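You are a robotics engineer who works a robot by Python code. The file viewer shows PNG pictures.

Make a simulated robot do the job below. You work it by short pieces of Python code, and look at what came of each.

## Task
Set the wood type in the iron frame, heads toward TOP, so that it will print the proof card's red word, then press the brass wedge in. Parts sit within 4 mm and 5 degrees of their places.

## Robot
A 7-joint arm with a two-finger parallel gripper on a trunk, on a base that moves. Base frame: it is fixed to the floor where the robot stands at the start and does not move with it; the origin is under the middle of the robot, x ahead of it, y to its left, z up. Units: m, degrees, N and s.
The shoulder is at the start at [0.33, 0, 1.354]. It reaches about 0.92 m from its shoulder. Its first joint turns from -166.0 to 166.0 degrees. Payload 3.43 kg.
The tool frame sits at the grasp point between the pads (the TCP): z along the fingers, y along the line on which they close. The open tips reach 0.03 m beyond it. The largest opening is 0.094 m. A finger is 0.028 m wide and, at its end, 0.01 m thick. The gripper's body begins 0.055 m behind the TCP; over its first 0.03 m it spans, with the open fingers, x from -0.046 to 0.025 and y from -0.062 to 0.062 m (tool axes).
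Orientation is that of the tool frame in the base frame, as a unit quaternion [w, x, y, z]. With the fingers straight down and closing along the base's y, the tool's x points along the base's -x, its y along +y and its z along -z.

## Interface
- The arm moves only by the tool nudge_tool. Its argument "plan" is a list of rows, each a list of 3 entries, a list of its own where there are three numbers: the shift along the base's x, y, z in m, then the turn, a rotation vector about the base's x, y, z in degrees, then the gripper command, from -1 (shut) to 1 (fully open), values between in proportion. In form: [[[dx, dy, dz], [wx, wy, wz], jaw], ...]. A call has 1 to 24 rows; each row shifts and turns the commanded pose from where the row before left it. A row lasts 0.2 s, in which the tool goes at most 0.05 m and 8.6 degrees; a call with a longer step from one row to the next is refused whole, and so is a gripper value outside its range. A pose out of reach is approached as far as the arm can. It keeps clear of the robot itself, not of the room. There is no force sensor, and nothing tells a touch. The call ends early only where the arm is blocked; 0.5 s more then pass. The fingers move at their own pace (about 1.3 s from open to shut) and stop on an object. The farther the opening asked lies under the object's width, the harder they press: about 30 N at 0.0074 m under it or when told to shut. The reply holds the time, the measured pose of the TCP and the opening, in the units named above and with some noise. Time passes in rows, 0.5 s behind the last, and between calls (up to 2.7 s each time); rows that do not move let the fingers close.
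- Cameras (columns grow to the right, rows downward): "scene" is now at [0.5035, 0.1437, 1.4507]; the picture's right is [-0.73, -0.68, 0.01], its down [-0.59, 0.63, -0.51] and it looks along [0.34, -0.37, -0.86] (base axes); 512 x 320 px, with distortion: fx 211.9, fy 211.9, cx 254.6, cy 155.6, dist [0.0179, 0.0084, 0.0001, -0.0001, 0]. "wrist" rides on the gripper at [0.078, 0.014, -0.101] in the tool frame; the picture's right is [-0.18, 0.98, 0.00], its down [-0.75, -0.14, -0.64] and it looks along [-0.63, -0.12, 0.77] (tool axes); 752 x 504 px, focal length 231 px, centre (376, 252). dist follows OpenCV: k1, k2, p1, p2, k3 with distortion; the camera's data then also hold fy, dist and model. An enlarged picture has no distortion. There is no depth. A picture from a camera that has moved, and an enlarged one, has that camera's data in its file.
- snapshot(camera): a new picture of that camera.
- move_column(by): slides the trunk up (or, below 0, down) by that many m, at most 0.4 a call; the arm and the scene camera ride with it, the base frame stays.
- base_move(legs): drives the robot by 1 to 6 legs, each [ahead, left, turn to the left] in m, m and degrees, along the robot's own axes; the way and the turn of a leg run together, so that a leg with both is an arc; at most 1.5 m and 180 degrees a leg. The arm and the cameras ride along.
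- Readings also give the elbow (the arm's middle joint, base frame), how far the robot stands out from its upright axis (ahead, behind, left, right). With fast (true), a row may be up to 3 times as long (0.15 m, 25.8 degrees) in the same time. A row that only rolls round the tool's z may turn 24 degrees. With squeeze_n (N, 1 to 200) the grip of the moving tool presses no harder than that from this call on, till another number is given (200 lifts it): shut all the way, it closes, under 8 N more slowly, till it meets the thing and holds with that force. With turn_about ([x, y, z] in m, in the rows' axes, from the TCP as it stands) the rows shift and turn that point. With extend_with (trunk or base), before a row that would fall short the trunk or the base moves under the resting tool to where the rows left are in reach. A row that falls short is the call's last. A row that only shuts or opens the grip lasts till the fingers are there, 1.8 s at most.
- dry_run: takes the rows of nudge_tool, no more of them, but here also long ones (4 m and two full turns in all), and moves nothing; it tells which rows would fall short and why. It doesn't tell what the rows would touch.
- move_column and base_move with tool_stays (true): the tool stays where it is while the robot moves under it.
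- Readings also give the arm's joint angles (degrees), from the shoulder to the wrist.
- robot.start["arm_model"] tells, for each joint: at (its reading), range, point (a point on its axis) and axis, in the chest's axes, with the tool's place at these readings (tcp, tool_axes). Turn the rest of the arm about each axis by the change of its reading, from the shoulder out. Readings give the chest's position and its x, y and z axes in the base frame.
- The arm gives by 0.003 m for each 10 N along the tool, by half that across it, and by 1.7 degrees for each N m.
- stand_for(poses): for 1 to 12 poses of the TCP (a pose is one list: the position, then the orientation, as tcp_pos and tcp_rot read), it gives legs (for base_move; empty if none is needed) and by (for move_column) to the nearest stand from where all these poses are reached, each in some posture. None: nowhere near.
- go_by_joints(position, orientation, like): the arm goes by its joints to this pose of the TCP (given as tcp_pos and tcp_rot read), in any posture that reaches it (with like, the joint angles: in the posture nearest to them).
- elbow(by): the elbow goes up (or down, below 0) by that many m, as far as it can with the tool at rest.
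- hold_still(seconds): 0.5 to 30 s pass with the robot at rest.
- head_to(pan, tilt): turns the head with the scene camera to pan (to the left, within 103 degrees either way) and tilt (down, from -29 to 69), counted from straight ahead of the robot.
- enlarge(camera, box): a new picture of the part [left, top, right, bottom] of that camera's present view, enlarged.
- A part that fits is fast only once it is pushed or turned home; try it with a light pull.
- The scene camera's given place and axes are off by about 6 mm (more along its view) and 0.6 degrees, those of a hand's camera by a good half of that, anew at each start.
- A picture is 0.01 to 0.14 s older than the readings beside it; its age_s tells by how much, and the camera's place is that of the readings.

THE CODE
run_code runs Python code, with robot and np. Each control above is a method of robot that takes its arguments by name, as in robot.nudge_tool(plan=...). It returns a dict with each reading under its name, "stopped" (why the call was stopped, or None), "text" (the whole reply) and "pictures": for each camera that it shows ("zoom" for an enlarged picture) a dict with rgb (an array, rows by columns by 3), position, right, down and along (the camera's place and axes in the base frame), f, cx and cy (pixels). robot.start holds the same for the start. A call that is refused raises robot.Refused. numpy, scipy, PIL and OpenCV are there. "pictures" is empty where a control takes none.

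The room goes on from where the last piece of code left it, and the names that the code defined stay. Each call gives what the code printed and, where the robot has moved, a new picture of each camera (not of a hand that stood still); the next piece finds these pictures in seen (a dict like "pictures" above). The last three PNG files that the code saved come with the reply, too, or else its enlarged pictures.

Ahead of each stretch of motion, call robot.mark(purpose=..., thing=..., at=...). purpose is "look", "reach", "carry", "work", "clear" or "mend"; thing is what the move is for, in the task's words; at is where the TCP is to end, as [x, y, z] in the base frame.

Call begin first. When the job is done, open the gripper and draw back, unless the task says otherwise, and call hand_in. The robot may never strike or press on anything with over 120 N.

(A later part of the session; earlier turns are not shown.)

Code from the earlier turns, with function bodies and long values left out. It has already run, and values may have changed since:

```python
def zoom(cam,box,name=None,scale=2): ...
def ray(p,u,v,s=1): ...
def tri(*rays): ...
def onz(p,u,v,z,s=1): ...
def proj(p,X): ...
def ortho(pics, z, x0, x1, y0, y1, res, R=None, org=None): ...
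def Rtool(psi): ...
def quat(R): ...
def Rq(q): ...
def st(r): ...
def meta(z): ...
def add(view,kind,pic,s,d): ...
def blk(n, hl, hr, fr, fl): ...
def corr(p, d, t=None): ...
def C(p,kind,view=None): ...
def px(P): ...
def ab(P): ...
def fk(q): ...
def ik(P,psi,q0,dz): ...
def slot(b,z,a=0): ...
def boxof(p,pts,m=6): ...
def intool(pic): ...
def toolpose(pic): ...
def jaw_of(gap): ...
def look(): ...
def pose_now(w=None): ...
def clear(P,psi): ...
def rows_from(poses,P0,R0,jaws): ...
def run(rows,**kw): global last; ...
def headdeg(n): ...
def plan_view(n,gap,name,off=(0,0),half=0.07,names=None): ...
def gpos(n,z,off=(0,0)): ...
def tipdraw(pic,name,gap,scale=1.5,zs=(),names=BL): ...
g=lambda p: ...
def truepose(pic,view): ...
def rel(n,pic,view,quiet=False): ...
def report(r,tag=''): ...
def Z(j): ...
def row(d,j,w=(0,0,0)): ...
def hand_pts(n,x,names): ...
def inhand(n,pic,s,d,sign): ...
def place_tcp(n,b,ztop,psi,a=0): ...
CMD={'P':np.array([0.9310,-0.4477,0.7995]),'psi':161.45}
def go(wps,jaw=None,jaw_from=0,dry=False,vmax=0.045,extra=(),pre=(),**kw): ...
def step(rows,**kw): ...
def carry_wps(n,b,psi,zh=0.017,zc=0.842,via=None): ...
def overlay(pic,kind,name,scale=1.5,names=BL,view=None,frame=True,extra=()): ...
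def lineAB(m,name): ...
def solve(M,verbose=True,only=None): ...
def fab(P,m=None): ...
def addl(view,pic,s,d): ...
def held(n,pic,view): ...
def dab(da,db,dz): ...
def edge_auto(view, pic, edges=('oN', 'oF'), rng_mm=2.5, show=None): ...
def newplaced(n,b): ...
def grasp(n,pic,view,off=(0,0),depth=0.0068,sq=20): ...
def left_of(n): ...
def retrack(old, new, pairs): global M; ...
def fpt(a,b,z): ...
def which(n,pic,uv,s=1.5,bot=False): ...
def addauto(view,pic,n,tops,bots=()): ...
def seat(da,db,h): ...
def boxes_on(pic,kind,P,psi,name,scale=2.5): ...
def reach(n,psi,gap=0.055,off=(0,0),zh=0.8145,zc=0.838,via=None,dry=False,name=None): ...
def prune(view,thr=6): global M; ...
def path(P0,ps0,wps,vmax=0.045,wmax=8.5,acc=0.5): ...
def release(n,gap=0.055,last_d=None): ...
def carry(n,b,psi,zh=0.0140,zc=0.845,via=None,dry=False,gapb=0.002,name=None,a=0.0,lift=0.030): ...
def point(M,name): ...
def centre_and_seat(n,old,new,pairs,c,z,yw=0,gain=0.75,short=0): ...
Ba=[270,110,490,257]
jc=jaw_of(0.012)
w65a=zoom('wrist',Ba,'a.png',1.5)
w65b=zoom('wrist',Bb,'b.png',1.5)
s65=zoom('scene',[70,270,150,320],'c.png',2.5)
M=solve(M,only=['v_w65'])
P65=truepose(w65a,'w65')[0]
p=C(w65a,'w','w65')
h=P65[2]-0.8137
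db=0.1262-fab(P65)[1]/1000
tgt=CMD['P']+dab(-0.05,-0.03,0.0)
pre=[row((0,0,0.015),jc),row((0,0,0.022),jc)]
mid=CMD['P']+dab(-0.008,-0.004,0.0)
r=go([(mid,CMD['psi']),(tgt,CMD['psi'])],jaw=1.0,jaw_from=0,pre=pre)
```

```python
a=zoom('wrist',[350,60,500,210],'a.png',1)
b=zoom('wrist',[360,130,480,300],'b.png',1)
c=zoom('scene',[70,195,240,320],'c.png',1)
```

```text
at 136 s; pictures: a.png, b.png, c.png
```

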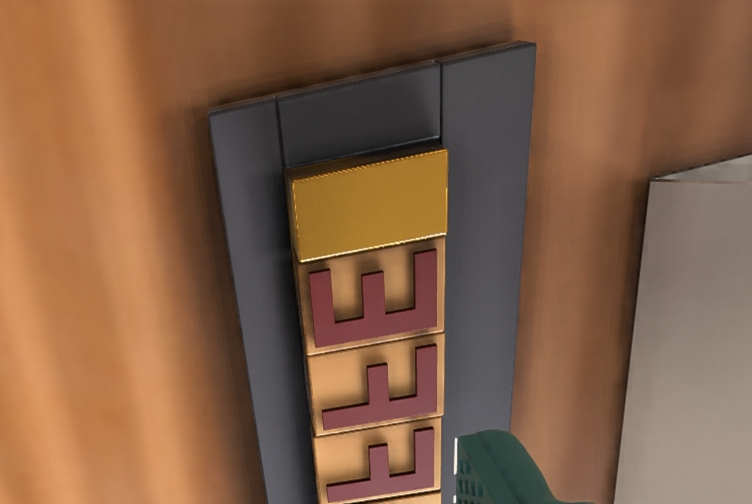

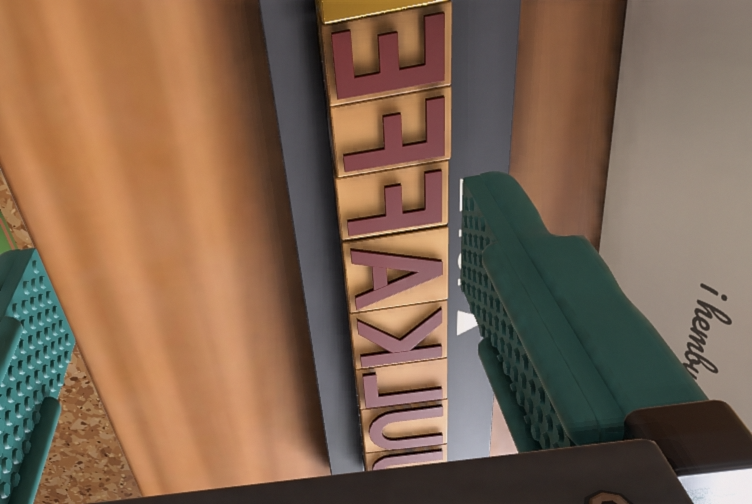

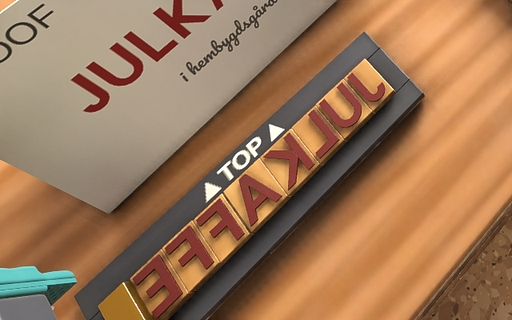

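```python
print(type(a), a.keys() if isinstance(a,dict) else None)
def ray_(p,u,v):
    d=np.array(p['along'])+np.array(p['right'])*(u-p['cx'])/p['f']+np.array(p['down'])*(v-p['cy'])/p['f']
    return np.array(p['position']),d/np.linalg.norm(d)
def hit_(p,u,v,z):
    o,d=ray_(p,u,v); return o+d*(z-o[2])/d[2]
for z in (0.7837,0.787):
    print(z,[np.round(fab(hit_(a,u,v,z)),1) for u,v in [(291,181),(447,150),(445,235),(301,262)]])
print('frame outer corners',[np.round(fab(hit_(a,u,v,0.7683)),1) for u,v in [(209,114),(536,44)]])
print('end wall inner',[np.round(fab(hit_(a,u,v,0.7683)),1) for u,v in [(284,167),(440,136)]])
print({k:v for k,v in M.items()})
```

```text
<class 'dict'> dict_keys(['position', 'right', 'down', 'along', 'f', 'cx', 'cy', 'age_s', 'rgb'])
0.7837 [array([-21.5, 130.7]), array([ 20.8, 130.2]), array([ 20.4, 109.2]), array([-21.1, 109.7])]
0.787 [array([-21.6, 131.3]), array([ 20.1, 130.8]), array([ 19.6, 110. ]), array([-21.3, 110.5])]
frame outer corners [array([-41.2, 148.5]), array([ 47.4, 147.6])]
end wall inner [array([-22.2, 131.9]), array([ 22.3, 131.3])]
{'f': array([ 0.9759, -0.085 , -0.3727,  0.7683,  0.3084,  0.0196,  0.0462,
        0.0168,  0.0253]), 'z': array([0.0442, 0.7774, 0.7575, 0.7536]), 'Wz': array([0.0431, 0.7837]), 'cs': array([-0.0039,  0.0003,  0.0039,  0.0077, -0.0046,  0.003 ]), 'cw': array([-0.0015, -0.0005, -0.0076,  0.001 ,  0.0015, -0.0078]), 'J': array([ 0.9214, -0.4458,  1.2451,  0.0262]), 'U': array([ 0.8799, -0.4159, -1.3007,  0.0332]), 'L': array([ 1.0909, -0.4656, -0.43  ,  0.0274]), 'K': array([ 1.0021, -0.451 , -2.5983,  0.0342]), 'A': array([ 1.0518, -0.5025,  2.7968,  0.0372]), 'F1': array([ 0.7747, -0.4404, -1.8521,  0.0283]), 'F2': array([ 1.0272, -0.5545, -0.0786,  0.0283]), 'E': array([ 0.7953, -0.3809,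  2.4603,  0.0281]), 'T': array([ 0.94  , -0.5142,  1.2168,  0.0312]), 'R': array([ 0.8821, -0.4927, -1.9237,  0.032 ]), 'P': array([ 0.8242, -0.4712,  1.212 ,  0.0303]), 'W': array([ 0.9792, -0.5345, -1.5921,  0.021 ]), 'v_s1': array([ 0.    , -0.0001,  0.    , -0.    , -0.    ,  0.0003]), 'v_s0': array([ 0.0002,  0.    ,  0.0002, -0.    , -0.0006, -0.0002]), 'v_w1': array([-0.0002, -0.0005,  0.0001,  0.0006,  0.0001, -0.0007]), 'v_w0': array([ 0.0002, -0.    , -0.0002,  0.0003,  0.0008, -0.001 ]), 'g': array([0.0137, 0.001 , 0.0301]), 'v_w2': array([ 0.    , -0.0001,  0.0004, -0.    ,  0.0002,  0.0006]), 'v_t': array([-0.,  0.,  0., -0.,  0.,  0.]), 'v_s2': array([-0.0001,  0.0001,  0.0001, -0.0001,  0.    , -0.0001]), 'J0': array([ 0.9543, -0.4303,  1.2729,  0.0261]), 'v_w3': array([-0.0011,  0.0004, -0.0001, -0.0016, -0.0004,  0.0008]), 'v_s3': array([-0.    ,  0.    , -0.0001,  0.0002,  0.0001, -0.0002]), 'v_w4': array([ 0.0007,  0.0004,  0.0004, -0.0011, -0.0006,  0.0009]), 'T3': array([-0.0342,  0.0342,  0.0288,  0.0437,  0.0076]), 'v_w5': array([-0.0003, -0.0009, -0.0001, -0.0012, -0.0002, -0.0004]), 'zfl': array([0.7573]), 'v_w6': array([-0.0004, -0.0006, -0.0001,  0.0006,  0.    ,  0.0008]), 'v_s6': array([-0.0001,  0.    , -0.0002,  0.    ,  0.0003,  0.0001]), 'v_w7': array([ 0.0003, -0.0001, -0.0001,  0.0003, -0.0007,  0.    ]), 'v_w8': array([ 0.0005,  0.0009, -0.0017,  0.0005, -0.0006, -0.0002]), 'Jp': array([ 0.9311, -0.2   , -0.3664,  0.0264]), 'v_w10': array([ 0.    ,  0.    , -0.0001, -0.    ,  0.0002,  0.0002]), 'v_w9': array([-0.0004,  0.0008,  0.0004,  0.0005,  0.0004,  0.0017]), 'v_w12': array([ 0.0005, -0.0006,  0.0009, -0.0006, -0.0002, -0.0003]), 'v_w13': array([ 0.0001, -0.0009, -0.0015, -0.0019,  0.0015,  0.0002]), 'v_w14': array([-0.0004, -0.0027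, -0.    , -0.002 ,  0.0003,  0.0003]), 'Up': array([ 0.9423, -0.1714, -0.3725,  0.0335]), 'v_w15': array([ 0.0002, -0.0002, -0.0003, -0.0005, -0.0004,  0.0011]), 'v_w16': array([-0.0008, -0.    ,  0.0005,  0.0008,  0.    ,  0.0006]), 'v_w18': array([ 0.0004, -0.0002, -0.0006, -0.0018,  0.0002,  0.0025]), 'v_w19': array([-0.0008, -0.0002,  0.    , -0.0009,  0.0002,  0.0017]), 'v_w21': array([-0.0006, -0.0007, -0.0007, -0.0014,  0.0001,  0.001 ]), 'Lp': array([ 0.9532, -0.1426, -0.3746,  0.0274]), 'v_w22': array([-0.0002, -0.0004, -0.    , -0.001 , -0.0003,  0.0019]), 'v_w23': array([-0.0001, -0.0004,  0.0005, -0.0011,  0.0004,  0.0009]), 'v_w25': array([-0.0005, -0.0015,  0.0001, -0.0009,  0.0007,  0.0001]), 'v_w26': array([ 0.0009, -0.0007, -0.0004, -0.0007,  0.0003,  0.0002]), 'v_w27': array([-0.0003, -0.0008,  0.0005, -0.0019,  0.0004,  0.0009]), 'Kp': array([ 0.9644, -0.1131, -0.3731,  0.0344]), 'v_w28': array([ 0.0001, -0.001 , -0.0002, -0.0011, -0.0007, -0.0009]), 'v_w29': array([-0.0009, -0.0004,  0.0002, -0.0002,  0.0013, -0.0005]), 'v_w31': array([ 0.0001,  0.0005, -0.0004,  0.0001,  0.0002,  0.0004]), 'v_w32': array([ 0.    , -0.0002, -0.0002,  0.0001, -0.    ,  0.0009]), 'v_w33': array([ 0.0005, -0.0001,  0.0003,  0.    , -0.0004, -0.0005]), 'Ap': array([ 0.9779, -0.0791, -0.369 ,  0.0371]), 'v_w34': array([ 0.0005, -0.    ,  0.0003, -0.0001, -0.0003, -0.0008]), 'v_w35': array([-0.0005,  0.0007,  0.0001,  0.0003, -0.0004, -0.0004]), 'v_w37': array([ 0.0003, -0.0005,  0.0014, -0.0003, -0.0001,  0.0014]), 'v_w38': array([-0.0005, -0.0001,  0.0007, -0.0007,  0.0006,  0.0016]), 'P4': array([ 0.1148,  0.1366,  0.0202, -0.0001]), 'v_w39': array([ 0.0004, -0.0003,  0.0005, -0.0002, -0.0001, -0.0007]), 'F2p': array([ 0.9903, -0.0469, -0.3698,  0.0284]), 'v_w40': array([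 0.0007, -0.0003,  0.0006, -0.0008, -0.0012, -0.001 ]), 'v_w41': array([ 0.0003, -0.0009,  0.0006, -0.0019, -0.0018,  0.0003]), 'v_w43': array([-0.0002, -0.0019, -0.0008,  0.0003,  0.0014, -0.0003]), 'v_w44': array([-0.0005, -0.0012, -0.0006,  0.0001,  0.0014, -0.0006]), 'v_w45': array([-0.0005, -0.0004,  0.0007,  0.0006,  0.0006, -0.0008]), 'F1p': array([ 1.0021, -0.0194, -0.3758,  0.0288]), 'v_w46': array([-0.0006, -0.0005,  0.0004, -0.0004,  0.0004, -0.0003]), 'v_w47': array([-0.0006, -0.0011,  0.0005, -0.0009,  0.0002, -0.0006]), 'v_w49': array([ 0.0002, -0.0002, -0.    ,  0.0011, -0.0007, -0.0005]), 'v_w50': array([-0.0007, -0.0006,  0.0006,  0.0006,  0.0003,  0.0004]), 'v_w51': array([ 0.0001, -0.0008,  0.0001,  0.0003,  0.0002,  0.0004]), 'Ep': array([ 1.0126,  0.0081, -0.3699,  0.0283]), 'v_w52': array([-0.0003, -0.0003, -0.0009,  0.0007, -0.0001,  0.0006]), 'v_w53': array([ 0.0002,  0.0004, -0.0002,  0.0004, -0.0003, -0.0008]), 'v_w55': array([-0.    ,  0.0004,  0.001 ,  0.0012, -0.    ,  0.0015]), 'v_w56': array([-0.0003, -0.0003, -0.0001,  0.001 ,  0.    ,  0.001 ]), 'v_w57': array([-0.0005, -0.0001,  0.0002,  0.0028, -0.0003,  0.0009]), 'v_w58': array([-0.0002, -0.0003,  0.0003,  0.0006, -0.0006,  0.0007]), 'v_w59': array([-0.0002, -0.0002,  0.0001,  0.0002, -0.0003,  0.0006]), 'v_w60': array([-0.0004, -0.0002,  0.0007,  0.0006, -0.0002,  0.0008]), 'v_w61': array([-0.0003, -0.    , -0.0011,  0.002 ,  0.0004,  0.0018]), 'v_w62': array([-0.0002, -0.0004,  0.0009,  0.0004, -0.0002, -0.0005]), 'v_w63': array([-0.0006,  0.    ,  0.0003, -0.0002,  0.0009,  0.0008]), 'v_w64': array([ 0.0005, -0.    ,  0.0011, -0.0007, -0.0002,  0.001 ]), 'v_w65': array([-0.0002,  0.0001,  0.0005,  0.0007,  0.0002, -0.0003])}
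at 136 s; pictures: none, as the robot has not moved
```

```python
pa=C(a,'w'); pc=C(c,'s')
for z in (0.7837,0.787):
    Q=np.array([fab(hit_(pa,u,v,z)) for u,v in [(291,181),(447,150),(445,235),(301,262)]])
    print(z,Q.round(1).tolist(),'centre',Q.mean(0).round(1))
print('frame outer corners',[np.round(fab(hit_(pa,u,v,0.7683)),1) for u,v in [(209,114),(536,44)]])
print('end wall inner',[np.round(fab(hit_(pa,u,v,0.7683)),1) for u,v in [(284,167),(440,136)]])
def tri(rs):
    A=sum(np.eye(3)-np.outer(d,d) for o,d in rs); bb=sum((np.eye(3)-np.outer(d,d))@o for o,d in rs); return np.linalg.solve(A,bb)
for nm,uw,us in [('wedge far-left',(447,150),(97,306)),('wedge far-right',(445,235),(123,283)),('frame corner',(536,44),(74,296))]:
    X=tri([ray_(pa,*uw),ray_(pc,*us)]); print(nm,np.round(fab(X),1),X[2].round(4))
W=[fpt(sa*21.5,125.9+sb*10.5,0.7837) for sa,sb in ((-1,-1),(-1,1),(1,1),(1,-1))]
overlay(a,'w','a.png',scale=1.5,names=['Ep','F1p','F2p'],extra=[W])
overlay(c,'s','c.png',scale=2.2,names=['Jp','Up','Lp','Kp','Ap','F2p','F1p','Ep'],extra=[W])
```

```text
0.7837 [[-22.3, 135.8], [20.9, 135.6], [20.6, 114.1], [-21.7, 114.3]] centre [ -0.7 124.9]
0.787 [[-22.5, 136.4], [20.1, 136.1], [19.8, 114.9], [-21.9, 115.1]] centre [ -1.1 125.6]
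frame outer corners [array([-42.7, 153.9]), array([ 47.7, 153.6])]
end wall inner [array([-23.1, 137.1]), array([ 22.2, 136.8])]
wedge far-left [ 21.  135.7] 0.7855
wedge far-right [ 20.5 114.4] 0.7851
frame corner [ 47.8 153.6] 0.7693
at 136 s; pictures: a.png, c.png
```

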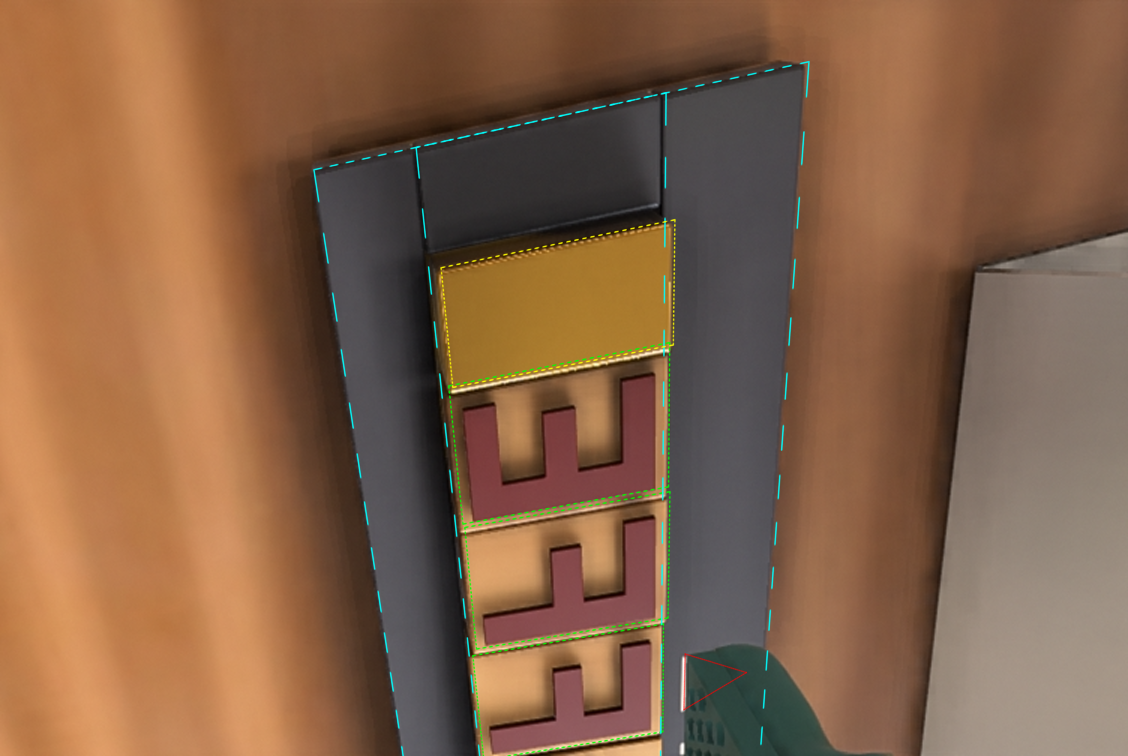

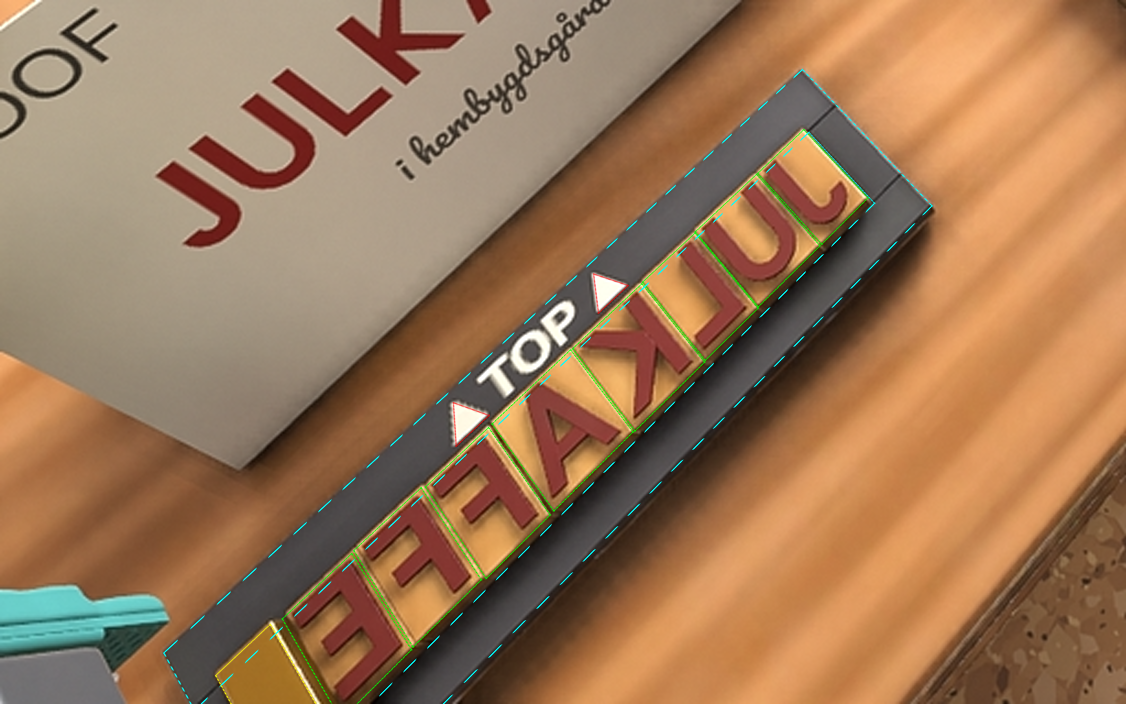

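Request:
hand_in()

```text
Handed in.
```

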